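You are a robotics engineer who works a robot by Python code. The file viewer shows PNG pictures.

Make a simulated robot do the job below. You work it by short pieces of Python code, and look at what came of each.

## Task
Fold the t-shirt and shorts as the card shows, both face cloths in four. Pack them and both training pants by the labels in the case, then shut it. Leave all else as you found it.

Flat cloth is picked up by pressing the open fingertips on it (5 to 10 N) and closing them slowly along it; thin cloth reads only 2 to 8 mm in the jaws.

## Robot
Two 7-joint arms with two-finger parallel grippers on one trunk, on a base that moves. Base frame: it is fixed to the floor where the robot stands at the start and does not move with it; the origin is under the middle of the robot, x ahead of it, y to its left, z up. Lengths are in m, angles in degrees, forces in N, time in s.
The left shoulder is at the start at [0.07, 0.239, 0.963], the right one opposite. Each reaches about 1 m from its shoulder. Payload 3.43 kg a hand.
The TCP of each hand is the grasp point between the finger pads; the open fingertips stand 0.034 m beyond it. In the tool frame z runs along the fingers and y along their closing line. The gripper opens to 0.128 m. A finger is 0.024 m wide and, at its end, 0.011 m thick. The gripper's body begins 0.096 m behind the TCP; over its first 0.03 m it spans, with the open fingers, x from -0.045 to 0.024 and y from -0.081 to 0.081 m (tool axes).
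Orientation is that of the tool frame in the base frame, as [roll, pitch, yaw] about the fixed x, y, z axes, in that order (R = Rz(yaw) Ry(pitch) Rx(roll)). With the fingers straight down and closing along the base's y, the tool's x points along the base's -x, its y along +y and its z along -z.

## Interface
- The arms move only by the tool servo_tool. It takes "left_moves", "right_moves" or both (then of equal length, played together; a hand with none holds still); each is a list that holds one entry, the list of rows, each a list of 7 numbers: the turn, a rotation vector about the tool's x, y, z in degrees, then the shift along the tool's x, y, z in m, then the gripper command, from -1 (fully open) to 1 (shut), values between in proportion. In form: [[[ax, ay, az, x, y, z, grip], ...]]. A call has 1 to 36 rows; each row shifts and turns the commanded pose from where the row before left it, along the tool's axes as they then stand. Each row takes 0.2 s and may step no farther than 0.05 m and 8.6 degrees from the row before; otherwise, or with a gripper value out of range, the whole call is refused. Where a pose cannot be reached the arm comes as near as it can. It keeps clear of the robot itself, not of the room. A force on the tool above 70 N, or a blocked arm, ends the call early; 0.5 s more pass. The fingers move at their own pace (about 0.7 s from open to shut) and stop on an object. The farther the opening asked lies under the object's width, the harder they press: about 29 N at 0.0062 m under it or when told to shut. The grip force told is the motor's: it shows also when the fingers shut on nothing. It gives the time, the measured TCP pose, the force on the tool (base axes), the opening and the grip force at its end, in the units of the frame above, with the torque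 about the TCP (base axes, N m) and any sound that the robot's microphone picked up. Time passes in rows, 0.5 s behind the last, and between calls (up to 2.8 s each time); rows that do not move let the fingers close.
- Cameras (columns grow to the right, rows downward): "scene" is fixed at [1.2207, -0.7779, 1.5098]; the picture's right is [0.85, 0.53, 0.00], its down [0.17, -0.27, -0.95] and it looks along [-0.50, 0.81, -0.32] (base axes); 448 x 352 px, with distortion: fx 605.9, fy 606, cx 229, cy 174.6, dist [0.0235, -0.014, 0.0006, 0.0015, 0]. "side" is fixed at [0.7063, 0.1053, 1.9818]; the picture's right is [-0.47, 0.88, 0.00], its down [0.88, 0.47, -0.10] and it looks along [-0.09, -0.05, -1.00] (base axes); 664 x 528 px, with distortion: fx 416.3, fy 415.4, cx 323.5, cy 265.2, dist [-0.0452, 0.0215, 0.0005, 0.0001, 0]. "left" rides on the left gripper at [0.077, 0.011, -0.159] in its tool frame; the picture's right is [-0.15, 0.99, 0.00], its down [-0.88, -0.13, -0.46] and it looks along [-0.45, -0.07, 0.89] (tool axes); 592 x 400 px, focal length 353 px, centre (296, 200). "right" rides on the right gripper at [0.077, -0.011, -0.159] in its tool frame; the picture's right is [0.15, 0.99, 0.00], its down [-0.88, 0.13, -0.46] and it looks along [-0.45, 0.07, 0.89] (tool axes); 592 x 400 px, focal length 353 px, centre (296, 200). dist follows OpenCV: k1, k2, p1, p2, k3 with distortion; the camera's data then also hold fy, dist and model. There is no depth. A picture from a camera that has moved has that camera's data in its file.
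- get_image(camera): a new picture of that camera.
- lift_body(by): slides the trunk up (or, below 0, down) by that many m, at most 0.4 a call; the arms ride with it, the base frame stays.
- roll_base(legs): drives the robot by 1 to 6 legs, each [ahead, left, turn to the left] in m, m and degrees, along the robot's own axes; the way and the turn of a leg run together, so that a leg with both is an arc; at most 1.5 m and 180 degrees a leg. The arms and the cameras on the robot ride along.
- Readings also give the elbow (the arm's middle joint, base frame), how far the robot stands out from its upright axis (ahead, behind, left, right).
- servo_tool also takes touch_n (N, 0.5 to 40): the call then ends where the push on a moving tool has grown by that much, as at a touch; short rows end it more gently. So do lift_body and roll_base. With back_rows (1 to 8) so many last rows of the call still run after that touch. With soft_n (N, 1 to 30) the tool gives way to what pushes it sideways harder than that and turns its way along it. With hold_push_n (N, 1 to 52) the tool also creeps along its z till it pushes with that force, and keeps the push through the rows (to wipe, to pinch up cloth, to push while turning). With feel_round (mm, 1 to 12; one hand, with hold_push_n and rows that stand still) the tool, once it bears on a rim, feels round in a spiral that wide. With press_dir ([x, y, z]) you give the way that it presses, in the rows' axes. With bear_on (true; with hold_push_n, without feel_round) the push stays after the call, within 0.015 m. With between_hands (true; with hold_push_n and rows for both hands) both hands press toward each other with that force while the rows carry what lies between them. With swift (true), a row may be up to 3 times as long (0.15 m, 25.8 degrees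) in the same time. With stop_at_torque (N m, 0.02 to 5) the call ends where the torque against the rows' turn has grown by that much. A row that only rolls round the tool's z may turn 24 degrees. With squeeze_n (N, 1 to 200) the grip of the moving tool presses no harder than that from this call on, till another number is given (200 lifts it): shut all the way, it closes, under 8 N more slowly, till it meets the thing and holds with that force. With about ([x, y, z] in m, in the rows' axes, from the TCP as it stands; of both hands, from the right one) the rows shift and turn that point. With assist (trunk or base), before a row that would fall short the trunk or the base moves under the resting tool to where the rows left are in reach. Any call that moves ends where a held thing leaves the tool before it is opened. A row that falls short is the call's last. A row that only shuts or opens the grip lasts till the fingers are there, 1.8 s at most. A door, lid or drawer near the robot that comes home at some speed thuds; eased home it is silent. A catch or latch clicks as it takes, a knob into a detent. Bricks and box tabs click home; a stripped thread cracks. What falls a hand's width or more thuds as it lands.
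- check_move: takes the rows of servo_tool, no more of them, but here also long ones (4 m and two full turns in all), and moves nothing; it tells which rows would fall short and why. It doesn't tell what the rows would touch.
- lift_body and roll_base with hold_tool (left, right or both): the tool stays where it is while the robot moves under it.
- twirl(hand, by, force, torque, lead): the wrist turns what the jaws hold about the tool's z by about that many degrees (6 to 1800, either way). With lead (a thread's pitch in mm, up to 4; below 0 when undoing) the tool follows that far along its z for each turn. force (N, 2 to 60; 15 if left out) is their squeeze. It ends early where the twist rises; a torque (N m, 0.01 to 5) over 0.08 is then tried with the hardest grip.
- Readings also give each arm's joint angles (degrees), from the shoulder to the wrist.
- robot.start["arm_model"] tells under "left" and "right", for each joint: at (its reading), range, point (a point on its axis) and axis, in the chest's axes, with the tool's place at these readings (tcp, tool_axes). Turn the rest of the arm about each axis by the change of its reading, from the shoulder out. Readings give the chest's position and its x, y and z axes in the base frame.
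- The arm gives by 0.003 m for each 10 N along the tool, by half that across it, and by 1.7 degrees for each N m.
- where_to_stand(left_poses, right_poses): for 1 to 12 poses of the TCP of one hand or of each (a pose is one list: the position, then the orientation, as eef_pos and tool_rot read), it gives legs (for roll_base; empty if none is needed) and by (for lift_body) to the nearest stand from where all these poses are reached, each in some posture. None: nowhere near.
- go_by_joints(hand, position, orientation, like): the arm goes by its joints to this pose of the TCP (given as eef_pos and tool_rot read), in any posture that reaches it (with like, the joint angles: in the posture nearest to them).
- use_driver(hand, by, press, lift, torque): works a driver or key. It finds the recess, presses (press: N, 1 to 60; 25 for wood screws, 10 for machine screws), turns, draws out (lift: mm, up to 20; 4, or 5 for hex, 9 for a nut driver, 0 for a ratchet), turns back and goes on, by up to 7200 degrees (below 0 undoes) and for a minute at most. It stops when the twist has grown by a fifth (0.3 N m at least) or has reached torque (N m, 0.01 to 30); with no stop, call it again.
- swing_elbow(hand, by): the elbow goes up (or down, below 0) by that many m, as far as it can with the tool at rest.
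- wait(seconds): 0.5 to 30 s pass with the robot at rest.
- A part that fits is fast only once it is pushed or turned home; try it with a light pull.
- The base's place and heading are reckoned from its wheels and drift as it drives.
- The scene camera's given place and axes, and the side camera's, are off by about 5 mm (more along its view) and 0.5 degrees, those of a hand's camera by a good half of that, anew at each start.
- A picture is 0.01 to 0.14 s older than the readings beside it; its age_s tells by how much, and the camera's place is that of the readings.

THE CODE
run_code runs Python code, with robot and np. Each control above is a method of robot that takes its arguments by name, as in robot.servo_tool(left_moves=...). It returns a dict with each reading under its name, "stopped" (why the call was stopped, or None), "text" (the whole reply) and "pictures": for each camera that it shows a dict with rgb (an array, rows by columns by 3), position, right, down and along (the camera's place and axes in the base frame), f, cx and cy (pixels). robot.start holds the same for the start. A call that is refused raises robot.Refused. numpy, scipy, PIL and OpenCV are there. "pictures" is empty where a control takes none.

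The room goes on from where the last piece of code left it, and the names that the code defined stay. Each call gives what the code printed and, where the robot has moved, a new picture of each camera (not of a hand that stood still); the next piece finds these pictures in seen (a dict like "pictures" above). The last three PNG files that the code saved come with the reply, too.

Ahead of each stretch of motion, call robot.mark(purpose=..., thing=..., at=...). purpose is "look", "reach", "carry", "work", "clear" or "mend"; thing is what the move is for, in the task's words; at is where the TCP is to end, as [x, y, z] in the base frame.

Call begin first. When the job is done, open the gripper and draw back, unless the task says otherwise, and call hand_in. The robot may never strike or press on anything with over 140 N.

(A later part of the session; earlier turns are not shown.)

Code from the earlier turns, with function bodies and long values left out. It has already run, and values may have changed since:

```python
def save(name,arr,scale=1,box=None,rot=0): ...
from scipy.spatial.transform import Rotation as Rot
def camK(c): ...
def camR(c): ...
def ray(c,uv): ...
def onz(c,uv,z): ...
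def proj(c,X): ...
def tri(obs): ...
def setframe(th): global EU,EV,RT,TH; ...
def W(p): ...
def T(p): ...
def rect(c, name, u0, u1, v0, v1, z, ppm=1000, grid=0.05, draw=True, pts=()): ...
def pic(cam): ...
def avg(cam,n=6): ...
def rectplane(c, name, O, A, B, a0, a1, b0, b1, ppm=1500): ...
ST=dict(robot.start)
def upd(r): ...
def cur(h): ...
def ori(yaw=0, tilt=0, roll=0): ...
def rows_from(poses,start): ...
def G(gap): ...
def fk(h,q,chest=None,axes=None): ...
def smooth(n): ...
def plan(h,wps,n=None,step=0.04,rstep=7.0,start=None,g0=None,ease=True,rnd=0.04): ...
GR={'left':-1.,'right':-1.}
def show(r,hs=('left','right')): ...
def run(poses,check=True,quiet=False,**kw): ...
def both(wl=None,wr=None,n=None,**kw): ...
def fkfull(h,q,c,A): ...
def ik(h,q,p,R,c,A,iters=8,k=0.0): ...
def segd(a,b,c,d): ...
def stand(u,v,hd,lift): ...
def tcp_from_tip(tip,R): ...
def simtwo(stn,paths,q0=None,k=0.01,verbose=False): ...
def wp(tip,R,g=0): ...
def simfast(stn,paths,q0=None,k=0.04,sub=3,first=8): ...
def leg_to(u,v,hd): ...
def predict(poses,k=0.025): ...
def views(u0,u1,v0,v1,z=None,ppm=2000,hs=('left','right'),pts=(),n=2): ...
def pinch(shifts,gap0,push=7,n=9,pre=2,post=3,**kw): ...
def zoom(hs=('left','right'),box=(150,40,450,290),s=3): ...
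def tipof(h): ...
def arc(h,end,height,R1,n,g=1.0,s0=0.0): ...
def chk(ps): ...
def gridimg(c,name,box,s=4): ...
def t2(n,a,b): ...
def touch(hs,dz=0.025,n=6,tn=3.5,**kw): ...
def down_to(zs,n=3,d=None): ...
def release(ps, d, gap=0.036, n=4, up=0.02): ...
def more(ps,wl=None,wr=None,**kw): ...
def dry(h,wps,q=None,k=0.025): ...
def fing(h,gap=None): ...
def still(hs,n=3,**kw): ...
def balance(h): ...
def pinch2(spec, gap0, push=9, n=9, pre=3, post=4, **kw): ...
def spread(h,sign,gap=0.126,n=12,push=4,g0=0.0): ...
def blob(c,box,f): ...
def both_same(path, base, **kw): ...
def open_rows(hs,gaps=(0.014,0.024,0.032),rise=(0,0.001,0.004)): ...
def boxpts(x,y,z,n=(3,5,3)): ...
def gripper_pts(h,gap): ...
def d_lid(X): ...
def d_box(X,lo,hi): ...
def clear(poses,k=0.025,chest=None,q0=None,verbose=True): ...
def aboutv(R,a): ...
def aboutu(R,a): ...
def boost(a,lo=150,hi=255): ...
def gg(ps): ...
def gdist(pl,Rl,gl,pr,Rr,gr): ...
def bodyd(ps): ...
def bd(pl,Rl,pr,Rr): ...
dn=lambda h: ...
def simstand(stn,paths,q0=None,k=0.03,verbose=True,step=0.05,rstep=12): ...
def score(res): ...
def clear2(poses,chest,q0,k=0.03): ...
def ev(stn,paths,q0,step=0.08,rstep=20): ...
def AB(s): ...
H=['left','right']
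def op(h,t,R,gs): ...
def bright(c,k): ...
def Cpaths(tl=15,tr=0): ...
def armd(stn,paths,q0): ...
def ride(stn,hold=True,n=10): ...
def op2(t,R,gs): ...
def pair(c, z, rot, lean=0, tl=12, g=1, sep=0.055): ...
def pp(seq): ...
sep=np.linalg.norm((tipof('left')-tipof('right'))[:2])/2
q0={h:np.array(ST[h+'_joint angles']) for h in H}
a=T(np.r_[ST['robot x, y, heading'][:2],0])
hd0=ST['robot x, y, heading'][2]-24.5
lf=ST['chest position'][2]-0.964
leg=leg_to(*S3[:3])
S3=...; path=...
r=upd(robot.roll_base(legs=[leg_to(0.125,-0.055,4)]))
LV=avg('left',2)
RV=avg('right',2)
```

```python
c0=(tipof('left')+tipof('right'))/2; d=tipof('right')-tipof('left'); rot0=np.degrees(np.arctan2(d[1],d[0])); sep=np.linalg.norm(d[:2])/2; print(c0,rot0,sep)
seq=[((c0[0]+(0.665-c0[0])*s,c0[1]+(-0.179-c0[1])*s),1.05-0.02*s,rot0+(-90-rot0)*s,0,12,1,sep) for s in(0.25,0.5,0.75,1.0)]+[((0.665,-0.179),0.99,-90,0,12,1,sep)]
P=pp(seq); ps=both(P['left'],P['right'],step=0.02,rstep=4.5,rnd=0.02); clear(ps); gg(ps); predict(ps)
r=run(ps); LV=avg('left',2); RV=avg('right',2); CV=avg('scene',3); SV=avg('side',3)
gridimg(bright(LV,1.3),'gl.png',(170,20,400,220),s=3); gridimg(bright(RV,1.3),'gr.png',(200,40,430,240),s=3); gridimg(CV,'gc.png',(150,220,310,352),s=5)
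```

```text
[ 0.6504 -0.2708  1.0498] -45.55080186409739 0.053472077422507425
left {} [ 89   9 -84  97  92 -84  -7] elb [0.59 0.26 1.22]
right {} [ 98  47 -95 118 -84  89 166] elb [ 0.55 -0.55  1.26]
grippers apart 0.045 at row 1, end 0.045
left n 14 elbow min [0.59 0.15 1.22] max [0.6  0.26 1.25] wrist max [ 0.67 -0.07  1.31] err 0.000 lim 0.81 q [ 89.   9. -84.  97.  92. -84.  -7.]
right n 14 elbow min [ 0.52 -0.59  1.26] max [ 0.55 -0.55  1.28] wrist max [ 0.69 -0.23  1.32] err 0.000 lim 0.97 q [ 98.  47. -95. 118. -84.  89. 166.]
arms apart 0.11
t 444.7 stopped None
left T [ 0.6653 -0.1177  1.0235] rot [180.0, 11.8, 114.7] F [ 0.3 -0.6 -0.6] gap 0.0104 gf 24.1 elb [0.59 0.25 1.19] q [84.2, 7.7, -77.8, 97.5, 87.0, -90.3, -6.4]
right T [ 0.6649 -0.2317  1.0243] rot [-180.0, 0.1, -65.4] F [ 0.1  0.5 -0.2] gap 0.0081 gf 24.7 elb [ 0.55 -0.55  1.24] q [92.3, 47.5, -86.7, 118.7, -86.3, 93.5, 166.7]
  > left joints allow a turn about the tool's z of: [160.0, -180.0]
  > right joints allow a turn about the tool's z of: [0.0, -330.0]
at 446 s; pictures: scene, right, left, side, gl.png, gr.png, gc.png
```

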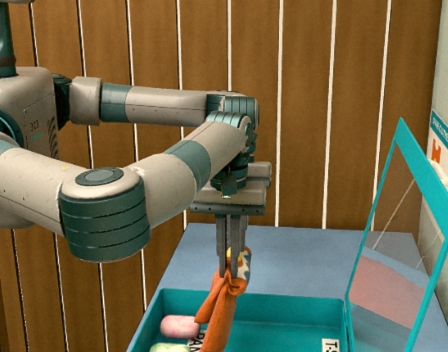

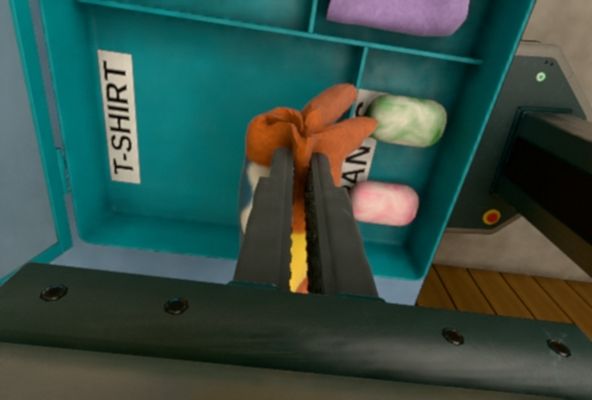

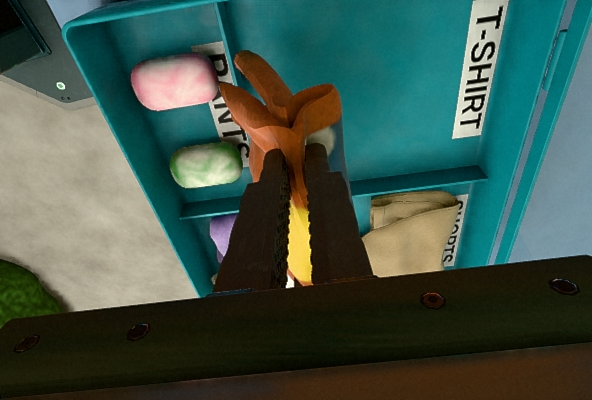

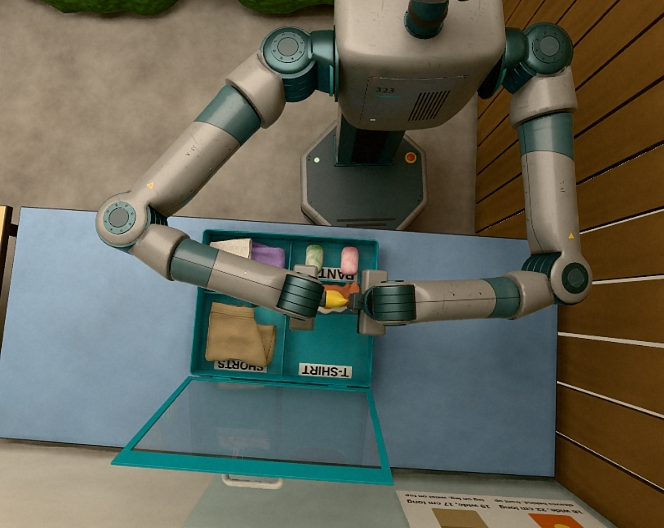

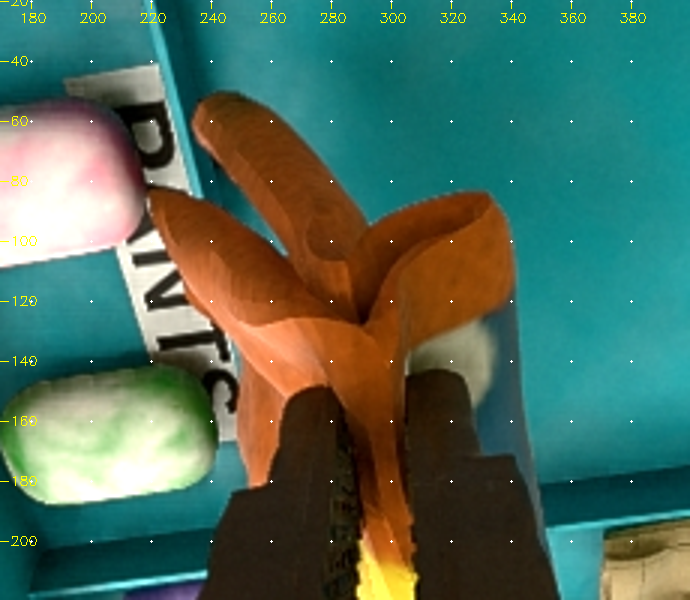

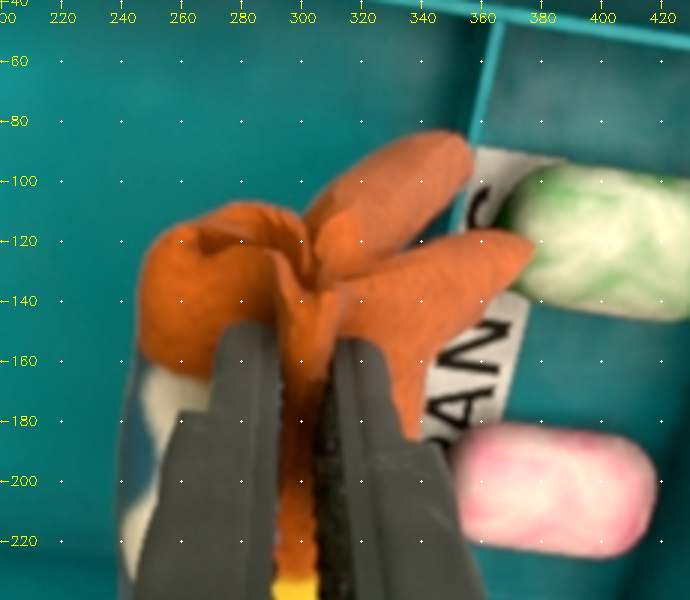

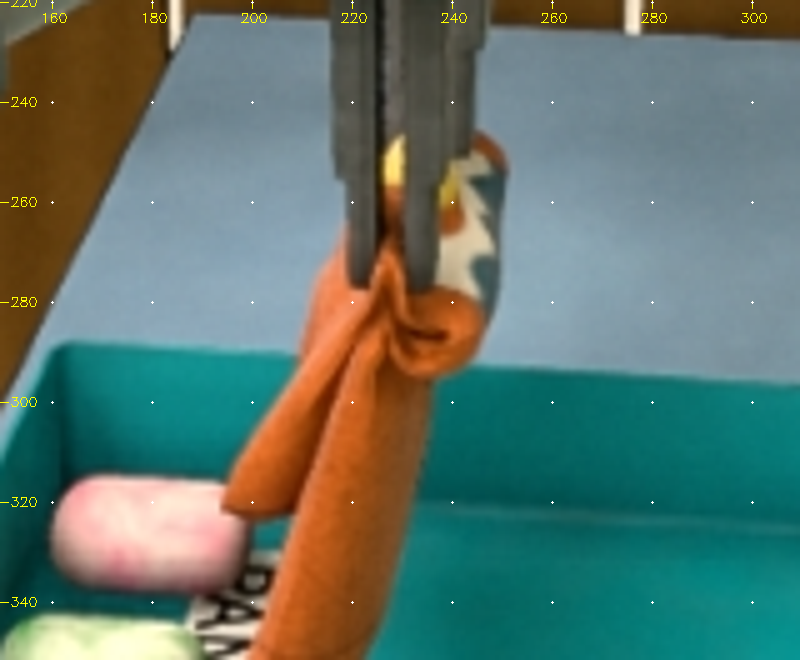

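```python
X,e=tri([(RV,(377,122)),(CV,(194,321))]); print('far shoulder',np.round(T(X),3),e)
for z in(0.82,0.835,0.85): print(z,'hem R',np.round(T(onz(RV,(356,92),z)),3),np.round(T(onz(RV,(346,84),z)),3),'hem L',np.round(T(onz(LV,(235,60),z)),3),np.round(T(onz(LV,(246,51),z)),3))
print('near shoulder',np.round(T(onz(LV,(219,83),0.895)),3))
print('divider',np.round(T(onz(RV,(362,72),0.825)),3),np.round(T(onz(LV,(224,40),0.825)),3))
print(np.round(proj(CV,[W([0.62,-0.265,0.835]),W([0.62,-0.265,0.85])]),0))
```

```text
far shoulder [ 0.598 -0.243  0.892] [array([-0.1, -0. ]), array([-0.1, -0. ])]
0.82 hem R [ 0.607 -0.253  0.82 ] [ 0.618 -0.259  0.82 ] hem L [ 0.616 -0.108  0.82 ] [ 0.628 -0.101  0.82 ]
0.835 hem R [ 0.61  -0.255  0.835] [ 0.621 -0.261  0.835] hem L [ 0.618 -0.103  0.835] [ 0.63  -0.097  0.835]
0.85 hem R [ 0.613 -0.257  0.85 ] [ 0.623 -0.263  0.85 ] hem L [ 0.621 -0.099  0.85 ] [ 0.632 -0.093  0.85 ]
near shoulder [ 0.613 -0.101  0.895]
divider [ 0.606 -0.273  0.825] [ 0.611 -0.088  0.825]
[[204. 355.]
 [204. 348.]]
at 446 s; pictures: none, as the robot has not moved
```

```python
seq=[((u,-0.177),z,-90,0,12,1,sep) for u,z in((0.679,0.965),(0.686,0.935),(0.73,0.895),(0.764,0.855),(0.783,0.82),(0.789,0.802))]
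P=pp(seq); ps=both(P['left'],P['right'],step=0.015,rnd=0.02); clear(ps); gg(ps)
r=run(ps); LV=avg('left',2); RV=avg('right',2); SV=avg('side',4)
rect(bright(SV,1.2),'side_top.png',0.56,0.93,-0.36,0.0,0.795,ppm=2000); rect(bright(LV,1.3),'left_top.png',0.56,0.93,-0.36,0.0,0.795,ppm=2000); rect(bright(RV,1.3),'right_top.png',0.56,0.93,-0.36,0.0,0.795,ppm=2000)
```

```text
left {'lid': (0.031, 'hand', 17), 'case': (0.038, 'hand', 17)} [ 73   0 -86  63  80 -76 -34] elb [0.58 0.2  1.1 ]
right {'lid': (0.032, 'hand', 17), 'case': (0.055, 'hand', 17)} [ 78  38 -95  89 -99  78 148] elb [ 0.59 -0.49  1.15]
grippers apart 0.045 at row 0, end 0.045
t 452.4 stopped None
left T [ 0.7887 -0.1178  0.8374] rot [-180.0, 12.5, 114.3] F [-0.3 -1.7  4.9] gap 0.0104 gf 24.1 elb [0.58 0.2  1.09] q [72.1, 0.5, -83.8, 63.7, 78.2, -76.8, -34.0]
right T [ 0.788  -0.2315  0.837 ] rot [-179.8, -0.1, -65.7] F [-0.9  0.6  2.9] gap 0.0081 gf 24.6 elb [ 0.58 -0.49  1.14] q [77.2, 38.1, -92.9, 89.4, -100.4, 79.2, 148.2]
  > left joints allow a turn about the tool's z of: [130.0, -210.0]
  > right joints allow a turn about the tool's z of: [20.0, -320.0]
at 454 s; pictures: scene, right, left, side, side_top.png, left_top.png, right_top.png
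```

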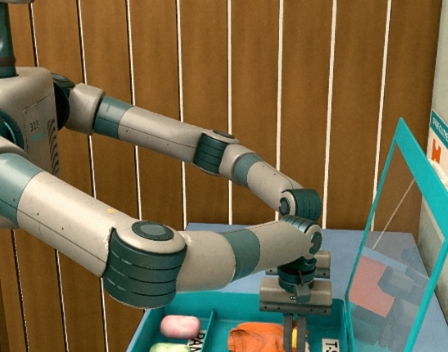

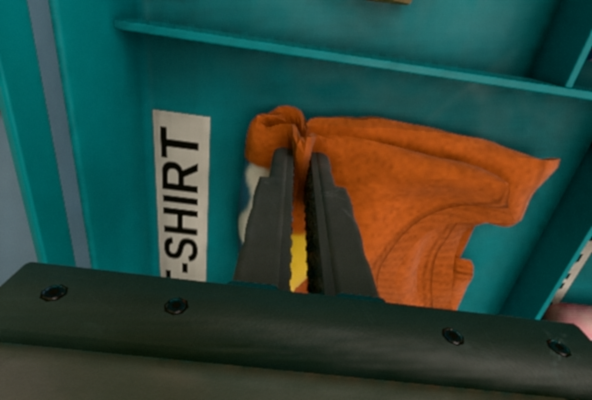

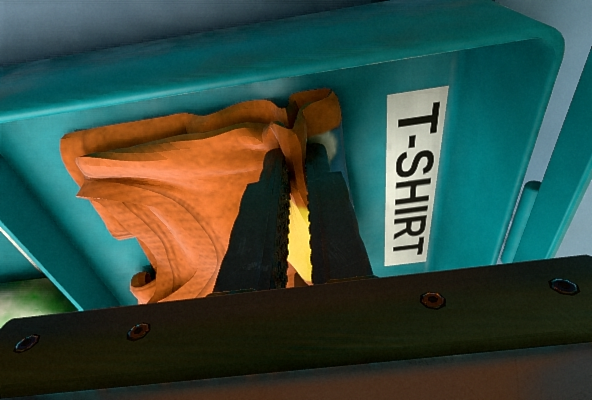

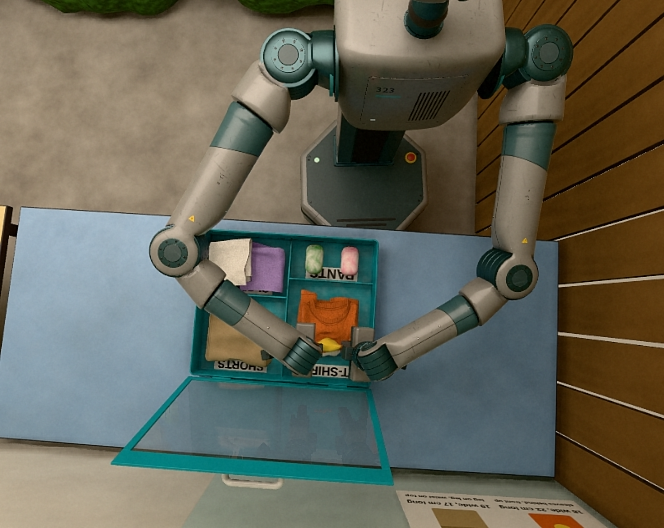

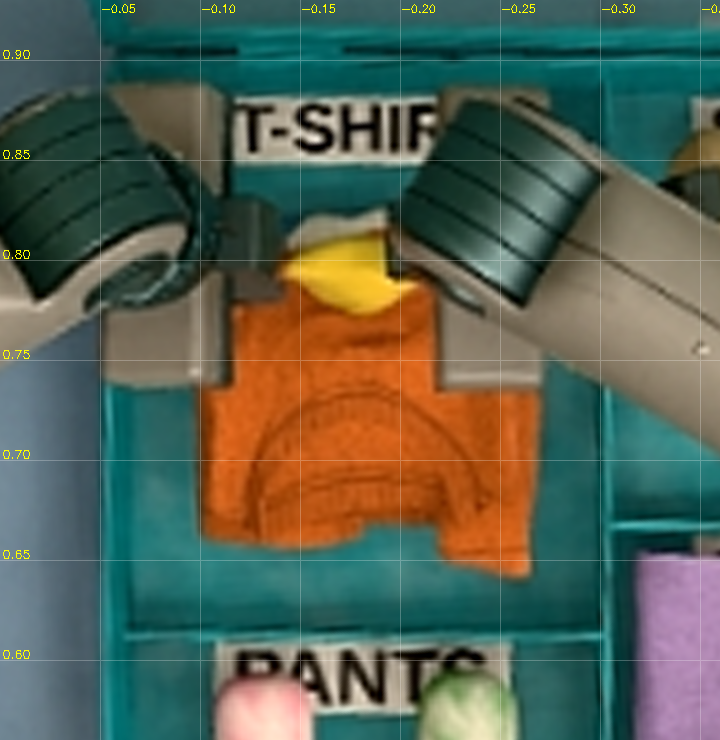

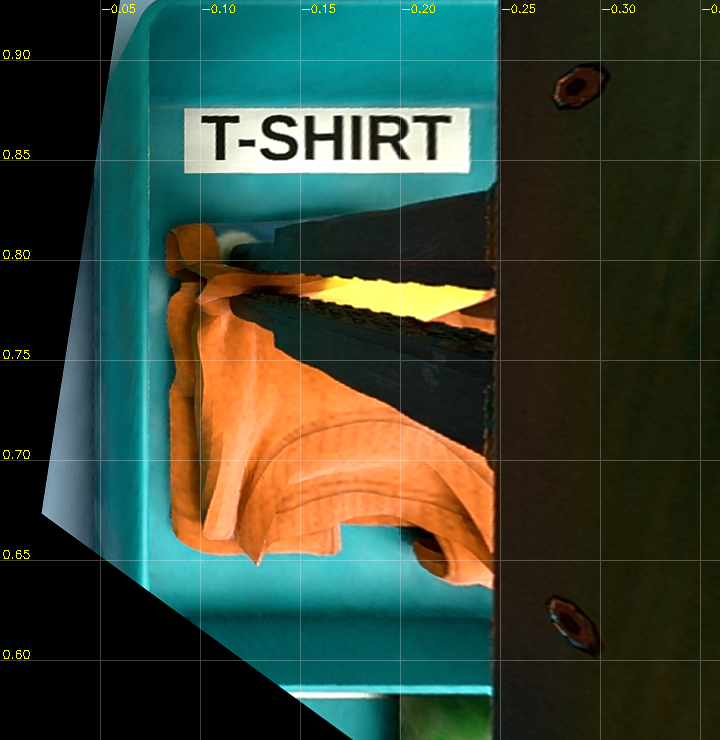

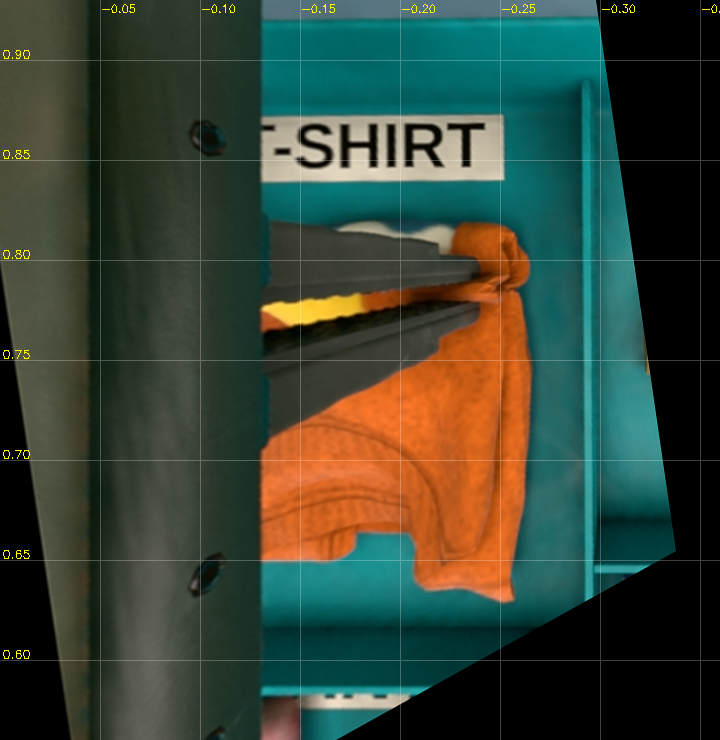

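```python
seq=[((u,-0.177),z,-90,0,12,1,sep) for u,z in((0.775,0.86),(0.725,0.93),(0.685,0.975),(0.666,0.98))]
P=pp(seq); ps=both(P['left'],P['right'],step=0.022,rnd=0.03); clear(ps)
robot.mark(purpose='mend',thing='t-shirt',at=list(map(float,W([0.79,-0.231,0.837]))))
r=run(ps); LV=avg('left',2); RV=avg('right',2); CV=avg('scene',3)
gridimg(bright(LV,1.3),'gl.png',(170,20,400,220),s=3); gridimg(bright(RV,1.3),'gr.png',(200,40,430,240),s=3); gridimg(CV,'gc.png',(150,240,310,352),s=5)
```

```text
left {'lid': (0.036, 'hand', 0), 'case': (0.043, 'hand', 0)} [ 85   8 -80  97  88 -88  -7] elb [0.59 0.26 1.19]
right {'lid': (0.038, 'hand', 0), 'case': (0.054, 'hand', 0)} [ 93  47 -90 118 -87  91 167] elb [ 0.56 -0.55  1.24]
t 457.6 stopped None
left T [ 0.666  -0.1177  1.0108] rot [-179.9, 11.8, 114.5] F [ 0.8 -0.8 -0.3] gap 0.0104 gf 24.1 elb [0.59 0.26 1.18] q [83.6, 7.9, -78.9, 97.5, 86.3, -89.2, -6.8]
right T [ 0.6668 -0.2309  1.0131] rot [179.8, -0.2, -65.5] F [ 0.   0.5 -0.4] gap 0.0081 gf 24.4 elb [ 0.56 -0.55  1.23] q [91.6, 47.2, -87.6, 118.3, -87.3, 92.8, 166.7]
  > left joints allow a turn about the tool's z of: [160.0, -180.0]
  > right joints allow a turn about the tool's z of: [0.0, -330.0]
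at 459 s; pictures: scene, right, left, side, gl.png, gr.png, gc.png
```

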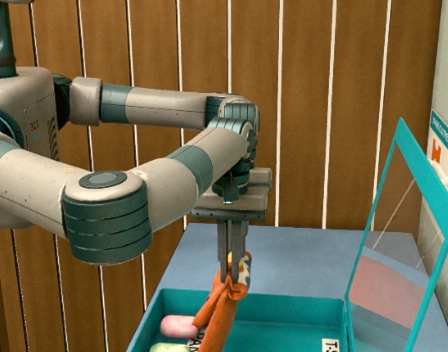

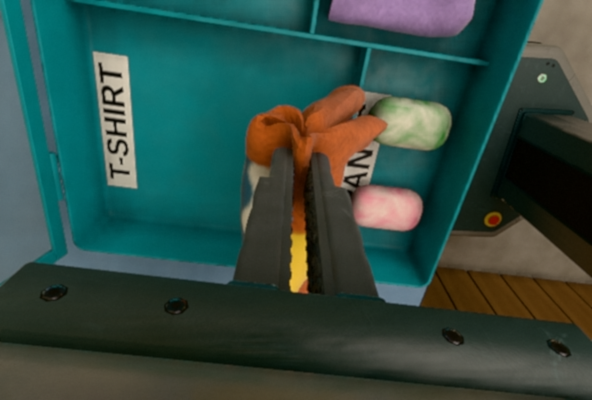

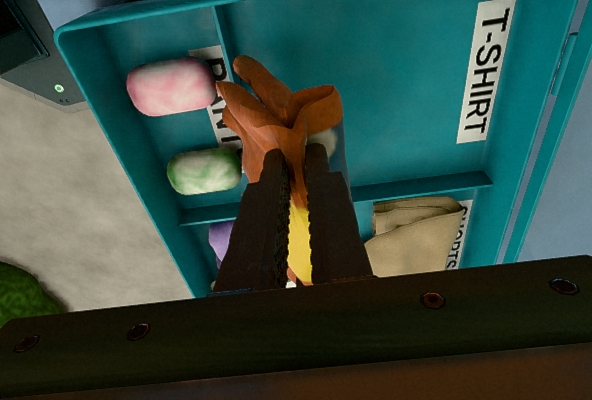

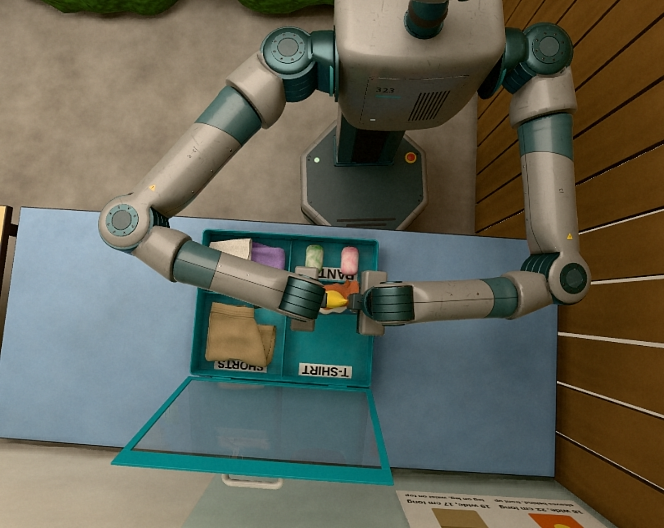

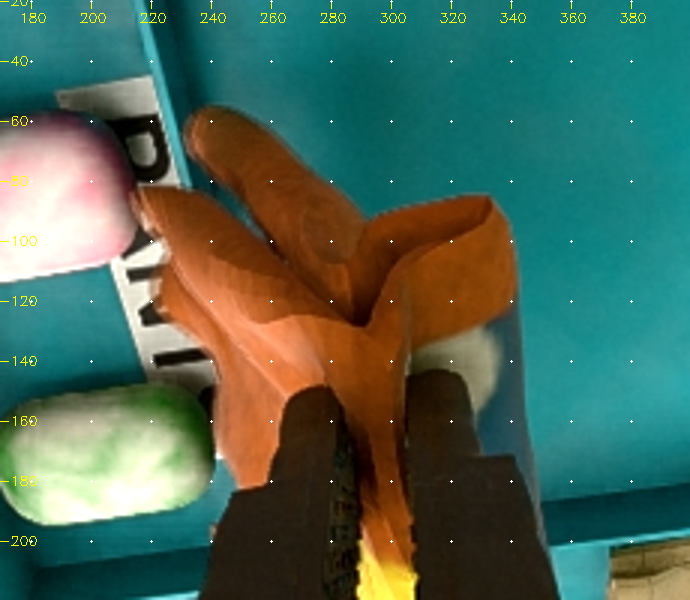

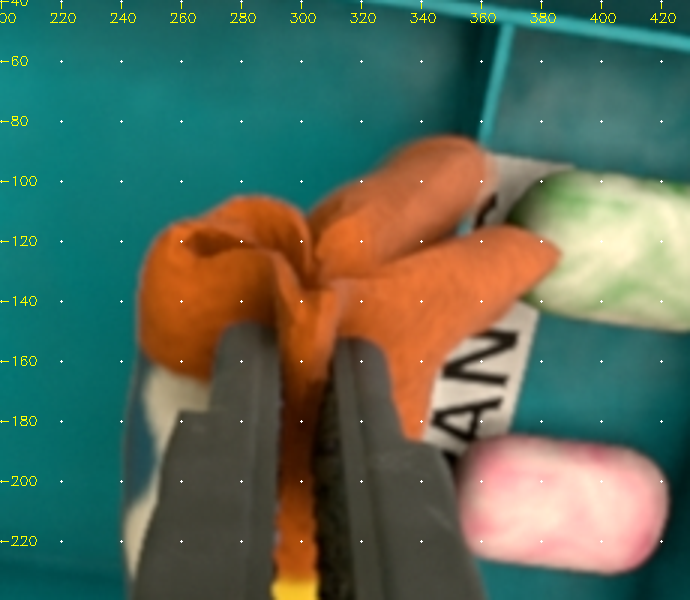

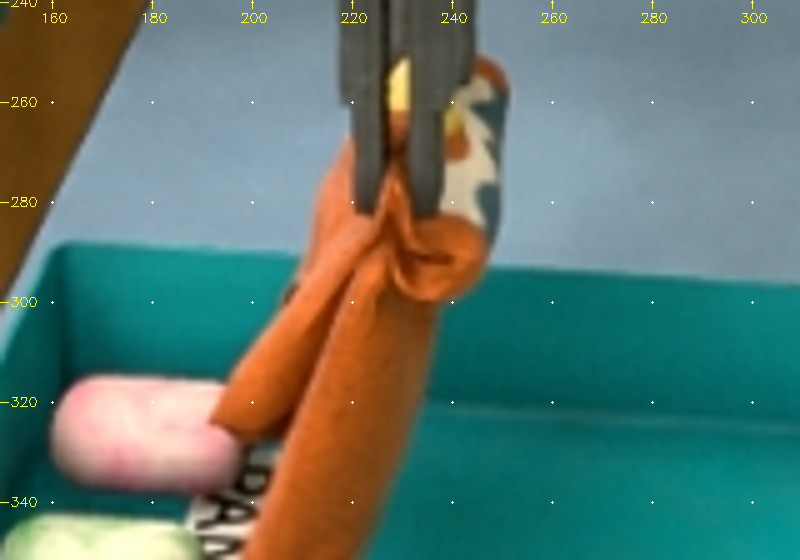

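```python
seq=[((u,-0.177),z,-90,0,12,1,sep) for u,z in((0.671,0.958),(0.681,0.941),(0.708,0.928),(0.748,0.901),(0.776,0.863),(0.789,0.828),(0.792,0.805))]
P=pp(seq); ps=both(P['left'],P['right'],step=0.014,rnd=0.012); clear(ps)
robot.mark(purpose='carry',thing='t-shirt',at=list(map(float,ps['right'][-1][0])))
r=run(ps); LV=avg('left',2); RV=avg('right',2); SV=avg('side',4)
rect(bright(SV,1.2),'side_top.png',0.58,0.90,-0.33,-0.03,0.795,ppm=2000); rect(bright(LV,1.3),'left_top.png',0.58,0.90,-0.33,-0.03,0.795,ppm=2000); rect(bright(RV,1.3),'right_top.png',0.58,0.90,-0.33,-0.03,0.795,ppm=2000)
```

```text
left {'lid': (0.028, 'hand', 18), 'case': (0.039, 'hand', 18)} [ 73   0 -85  63  80 -76 -34] elb [0.58 0.2  1.1 ]
right {'lid': (0.03, 'hand', 18), 'case': (0.055, 'hand', 18)} [ 79  38 -95  88 -99  78 148] elb [ 0.59 -0.49  1.15]
t 463.4 stopped None
left T [ 0.7916 -0.1167  0.8402] rot [179.8, 11.8, 114.5] F [ 0.7 -0.8  2.1] gap 0.0104 gf 24.0 elb [0.58 0.2  1.1 ] q [73.0, 0.3, -84.5, 63.3, 78.7, -77.0, -33.7]
right T [ 0.7919 -0.2297  0.8405] rot [-179.9, 0.4, -65.4] F [ 0.2 -0.1  1.4] gap 0.0081 gf 25.0 elb [ 0.58 -0.49  1.14] q [77.8, 38.0, -93.0, 88.9, -99.5, 78.9, 147.4]
  > left joints allow a turn about the tool's z of: [140.0, -210.0]
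  > right joints allow a turn about the tool's z of: [20.0, -320.0]
at 465 s; pictures: scene, right, left, side, side_top.png, left_top.png, right_top.png
```

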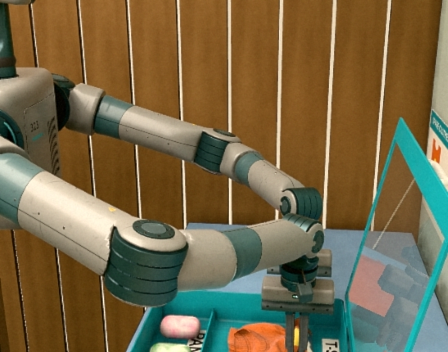

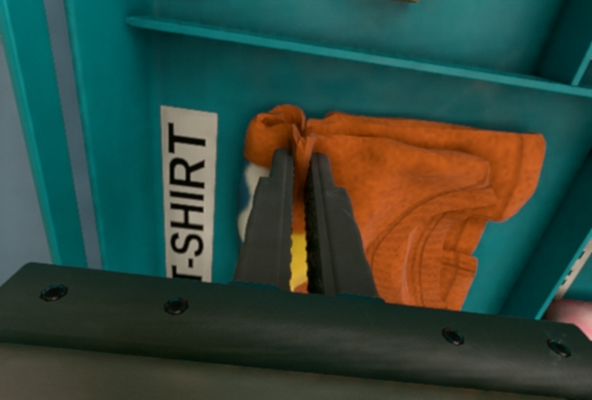

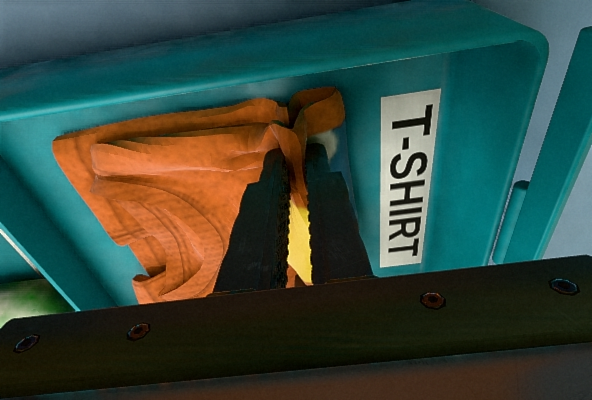

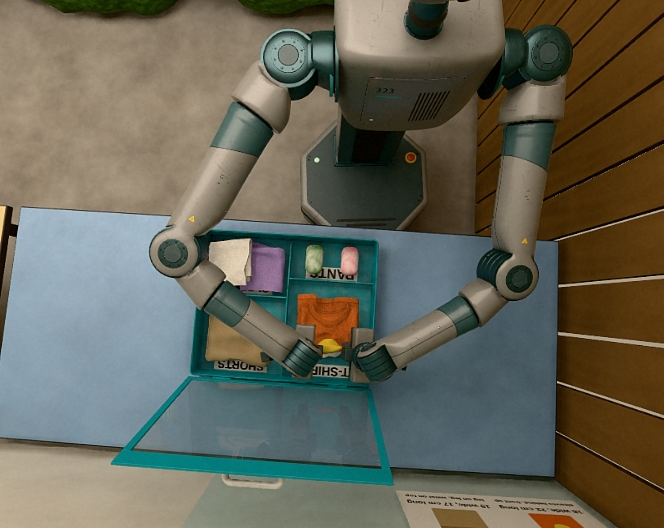

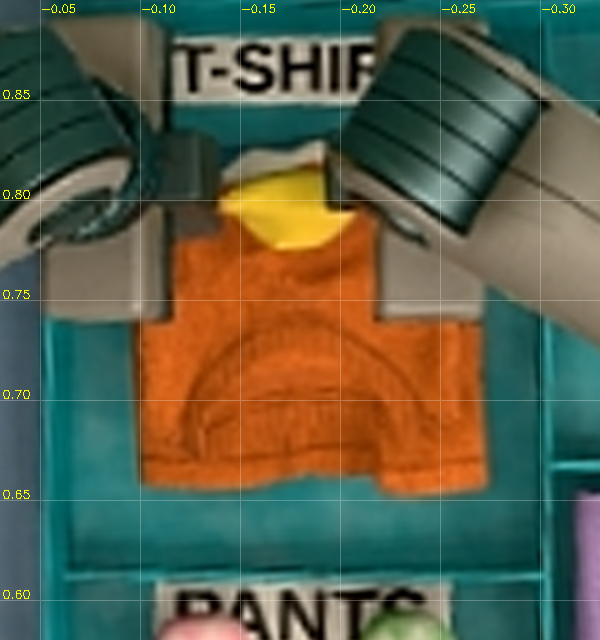

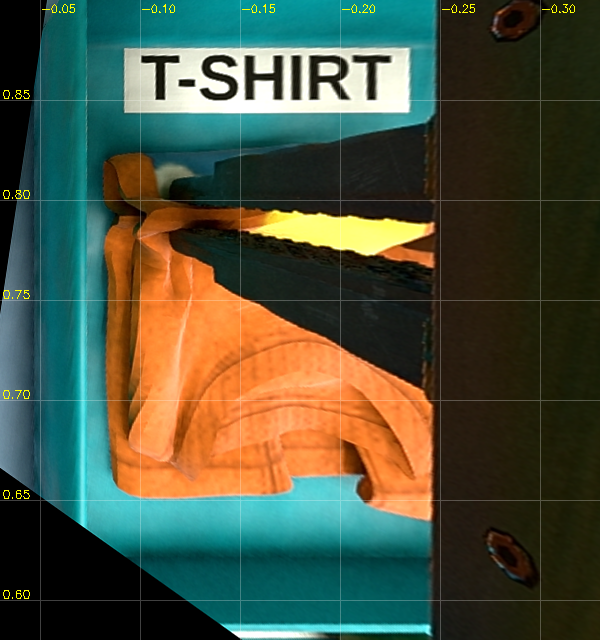

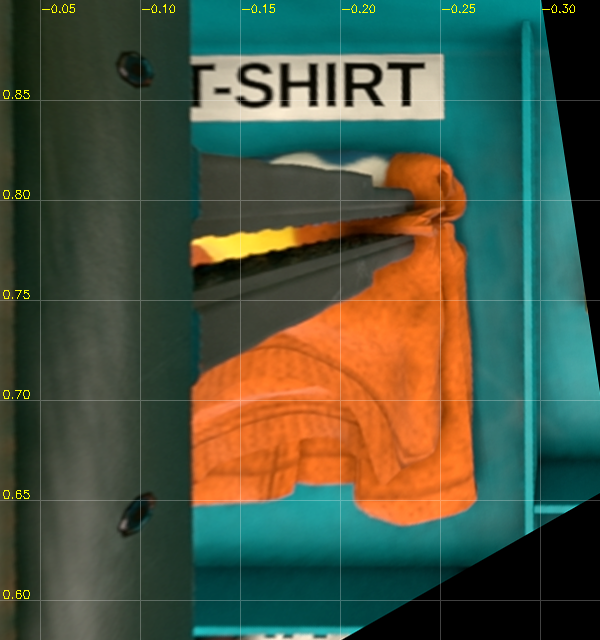

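```python
ps={}
for h in H:
    p,R=cur(h); t=tipof(h); g0=ST[h+'_finger_gap']; L_=[(p,R,1.0)]*2
    for s in np.linspace(0,1,8)[1:]:
        R2=aboutv(R,2*s); L_.append((W(tcp_from_tip(t+[0.015*s,0,0],R2)),R2,G(max(0.014,g0+(0.054-g0)*s))))
    L_.append(L_[-1]); ps[h]=L_
clear(ps)
robot.mark(purpose='work',thing='t-shirt',at=list(map(float,ps['right'][-1][0])))
r=run(ps,hold_push_n=4.5); LV=avg('left',2); RV=avg('right',2)
rect(bright(LV,1.3),'left_top.png',0.60,0.92,-0.33,-0.03,0.795,ppm=2000); rect(bright(RV,1.3),'right_top.png',0.60,0.92,-0.33,-0.03,0.795,ppm=2000)
```

```text
left {'lid': (0.02, 'hand', 9), 'case': (0.033, 'hand', 8)} [ 72   0 -83  61  76 -77 -35] elb [0.58 0.19 1.09]
right {'lid': (0.021, 'hand', 9), 'case': (0.033, 'hand', 9)} [  77   37  -92   87 -101   78  147] elb [ 0.59 -0.49  1.14]
t 467.5 stopped None
left T [ 0.806  -0.1168  0.8361] rot [177.7, 12.1, 114.0] F [-0.3 -0.3  1. ] gap 0.054 gf 0.5 elb [0.58 0.19 1.1 ] q [72.8, -0.3, -84.5, 61.2, 77.3, -75.2, -35.3]
right T [ 0.8062 -0.2298  0.8351] rot [-178.2, 0.4, -65.4] F [-0.4  0.2  1.1] gap 0.0536 gf 0.0 elb [ 0.59 -0.49  1.14] q [77.4, 37.3, -92.9, 86.9, -101.0, 77.6, 146.4]
  > left joints allow a turn about the tool's z of: [130.0, -210.0]
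  > right joints allow a turn about the tool's z of: [20.0, -320.0]
at 468 s; pictures: scene, right, left, side, left_top.png, right_top.png
```

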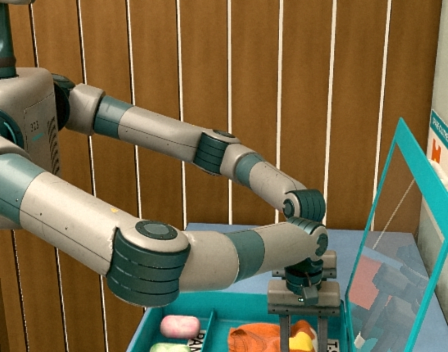

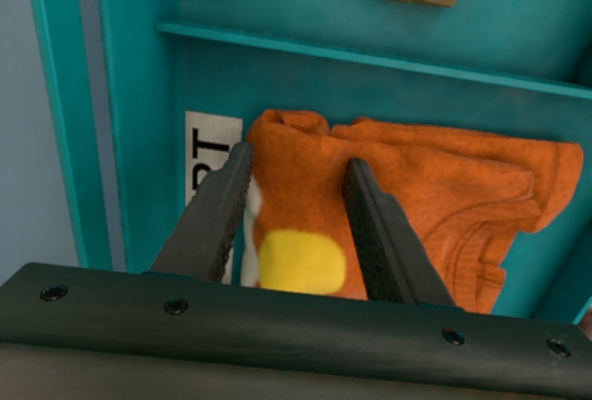

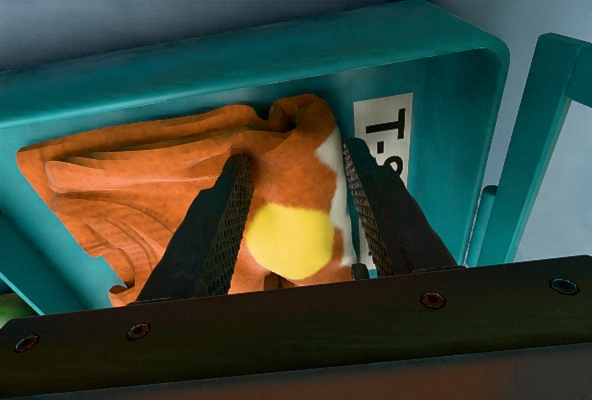

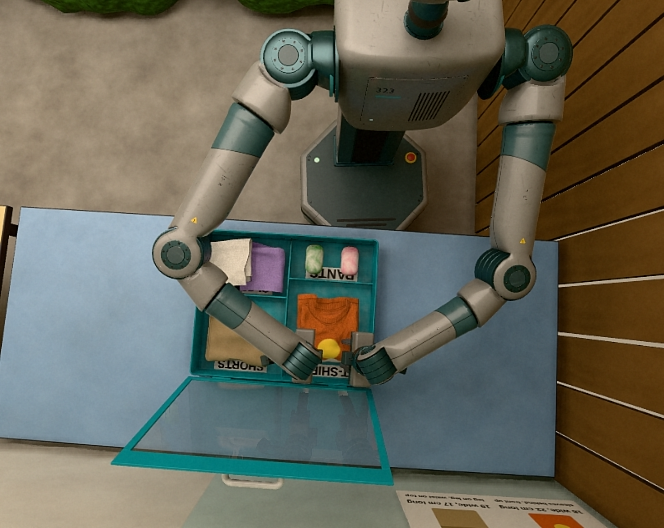

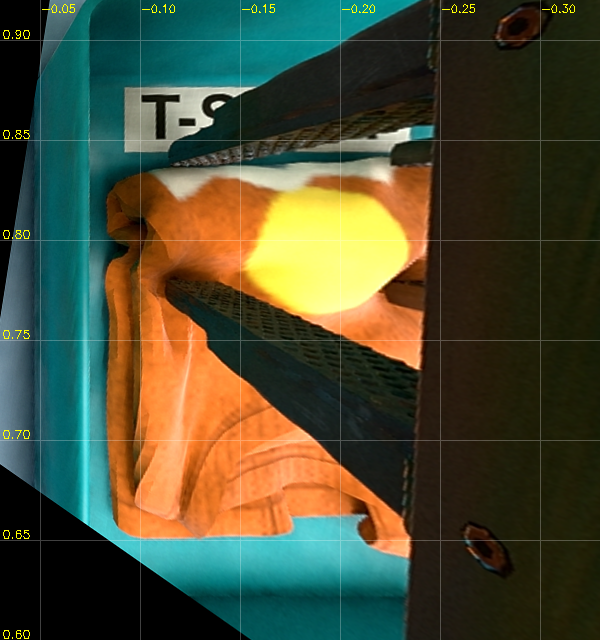

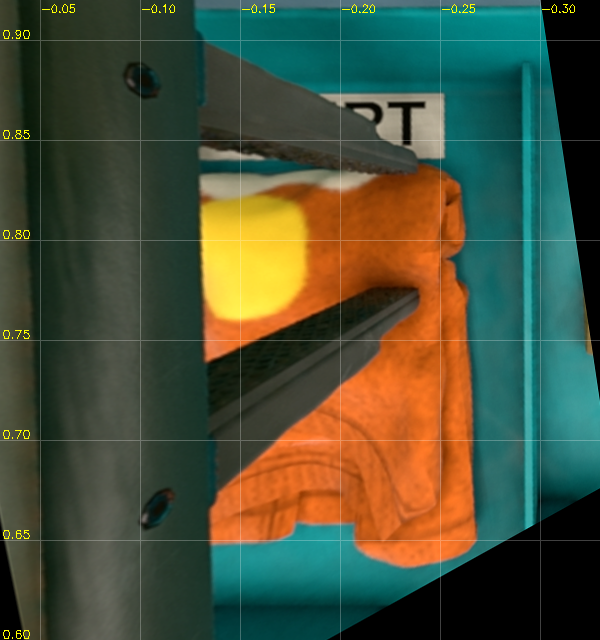

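```python
ps={h:plan(h,[wp(tipof(h)+[-0.002,0,0.04],cur(h)[1],G(0.054))],n=4) for h in H}; clear(ps)
robot.mark(purpose='clear',thing='t-shirt',at=list(map(float,ps['right'][-1][0])))
r=run(ps); LV=avg('left',3); RV=avg('right',3); CV=avg('scene',4); SV=avg('side',4)
gridimg(bright(LV,1.3),'gl.png',(200,80,380,220),s=5); gridimg(bright(RV,1.3),'gr.png',(220,100,400,240),s=5); rect(bright(SV,1.2),'side_top.png',0.58,0.90,-0.33,-0.03,0.80,ppm=2000)
```

```text
left {'lid': (0.02, 'hand', 0), 'case': (0.033, 'hand', 0)} [ 75   0 -82  64  78 -79 -33] elb [0.59 0.2  1.12]
right {'lid': (0.021, 'hand', 0), 'case': (0.033, 'hand', 0)} [ 80  38 -92  89 -99  81 147] elb [ 0.59 -0.49  1.16]
t 469.5 stopped None
left T [ 0.8045 -0.1175  0.876 ] rot [177.8, 12.0, 114.0] F [ 1.  -0.2 -1. ] gap 0.054 gf 0.2 elb [0.59 0.2  1.12] q [75.4, 0.4, -82.8, 64.3, 78.4, -78.5, -33.2]
right T [ 0.8041 -0.2298  0.8734] rot [-178.1, 0.4, -65.4] F [ 0.   0.  -0.3] gap 0.0536 gf 0.1 elb [ 0.59 -0.49  1.16] q [80.1, 38.3, -91.6, 89.6, -99.3, 80.9, 147.4]
  > left joints allow a turn about the tool's z of: [140.0, -210.0]
  > right joints allow a turn about the tool's z of: [20.0, -320.0]
at 469 s; pictures: scene, right, left, side, gl.png, gr.png, side_top.png
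```

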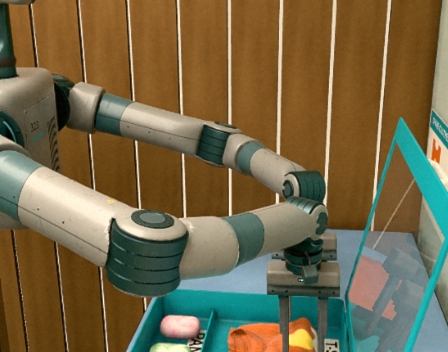

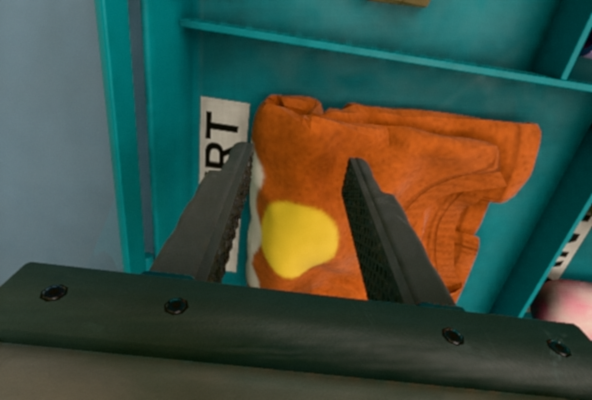

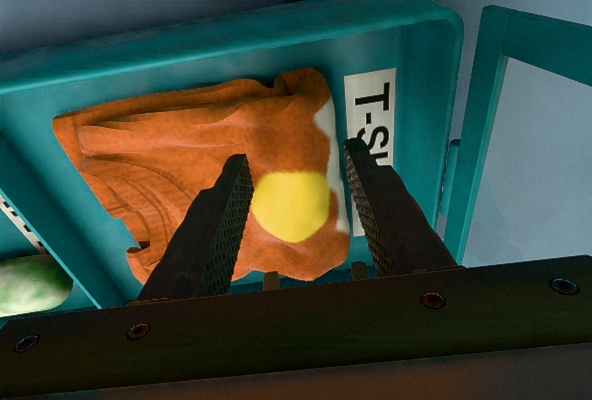

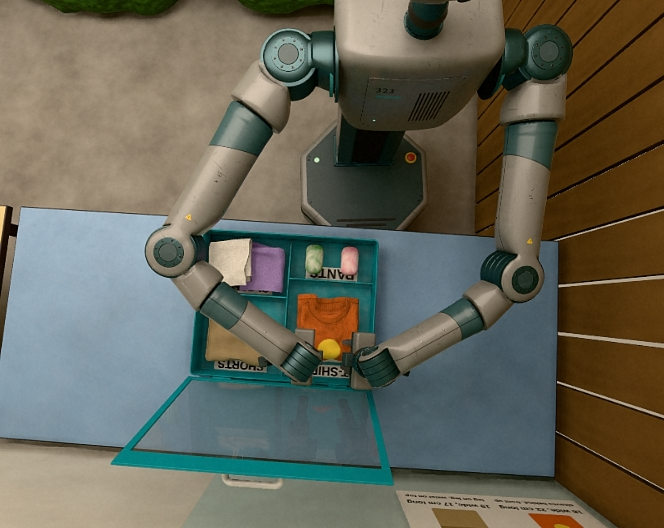

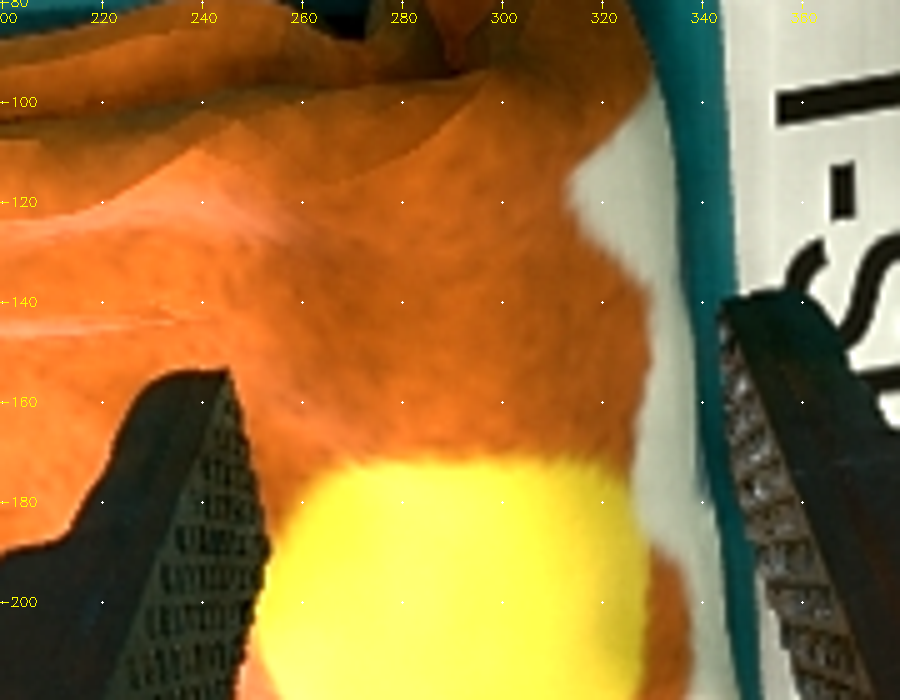

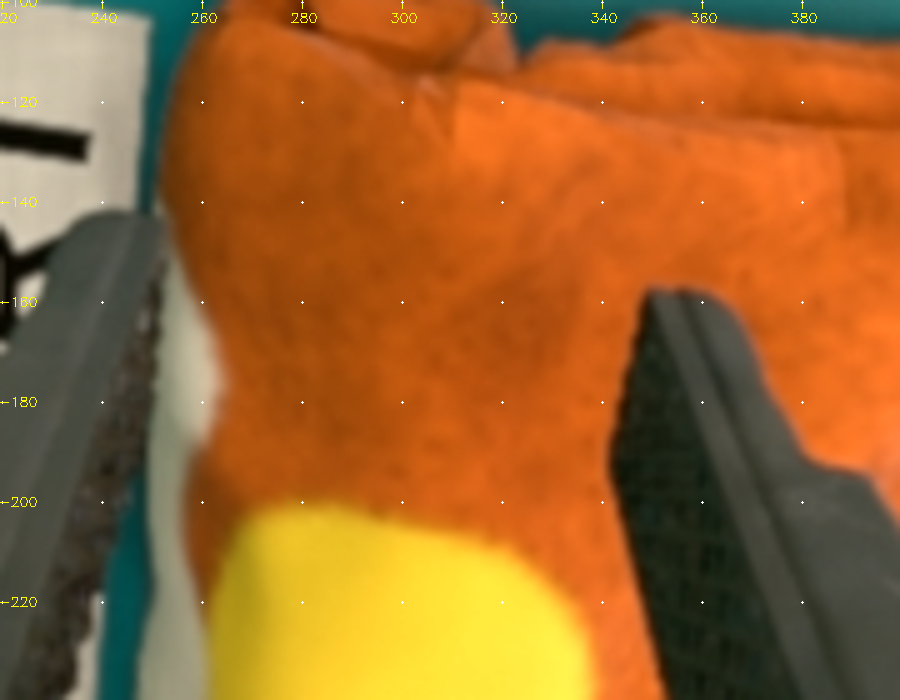

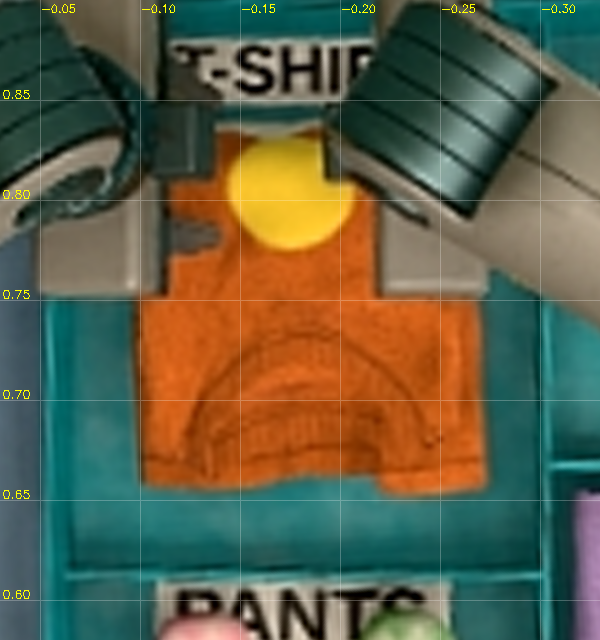

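```python
vC=-0.177
RLd=ori(0,14); RRp=ori(-180,-15)
print(np.round(T(RRp.as_matrix()[:,2]),2),np.round(T(RLd.as_matrix()[:,2]),2))
wl=[wp([0.765,-0.115,0.875],ori(-80,13),G(0.06)),wp([0.705,-0.11,0.885],ori(-50,14),G(0.085)),wp([0.672,-0.145,0.875],ori(-22,14),G(0.11)),wp([0.668,vC,0.84],RLd,G(0.122))]
wr=[wp([0.79,-0.24,0.875],ori(-260,0),G(0.06)),wp([0.805,-0.235,0.885],ori(-232,-8),G(0.08)),wp([0.823,-0.205,0.88],ori(-203,-14),G(0.10)),wp([0.833,vC,0.855],RRp,G(0.108))]
def sync(wl,wr,k=4):
    ps={'left':[],'right':[]}
    for h,w in(('left',wl),('right',wr)):
        st=cur(h); g=GR[h]
        for x in w:
            seg=plan(h,[x],n=k,start=st,g0=g,ease=False); ps[h]+=seg; st=seg[-1][:2]; g=seg[-1][2]
    return ps
ps=sync(wl,wr); clear(ps); gg(ps); predict(ps); print(chk(ps))
```

```text
[ 0.26 -0.   -0.97] [ 0.24  0.   -0.97]
left {'lid': (0.04, 'hand', 0), 'case': (0.03, 'hand', 12)} [ 72  -5 -88  93  58 -94  90] elb [0.58 0.16 1.09]
right {'lid': (0.032, 'hand', 0), 'case': (0.038, 'hand', 14)} [  86   34 -100   95 -109   73   71] elb [ 0.61 -0.47  1.19]
grippers apart 0.050 at row 0, end 0.071
left n 16 elbow min [0.58 0.16 1.09] max [0.59 0.27 1.12] wrist max [ 0.79 -0.05  1.15] err 0.000 lim 0.82 q [ 72.  -5. -88.  93.  58. -94.  90.]
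right n 16 elbow min [ 0.58 -0.51  1.16] max [ 0.61 -0.47  1.2 ] wrist max [ 0.79 -0.18  1.15] err 0.000 lim 0.84 q [  86.   34. -100.   95. -109.   73.   71.]
arms apart 0.12
every row is in reach
at 469 s; pictures: scene, side
```

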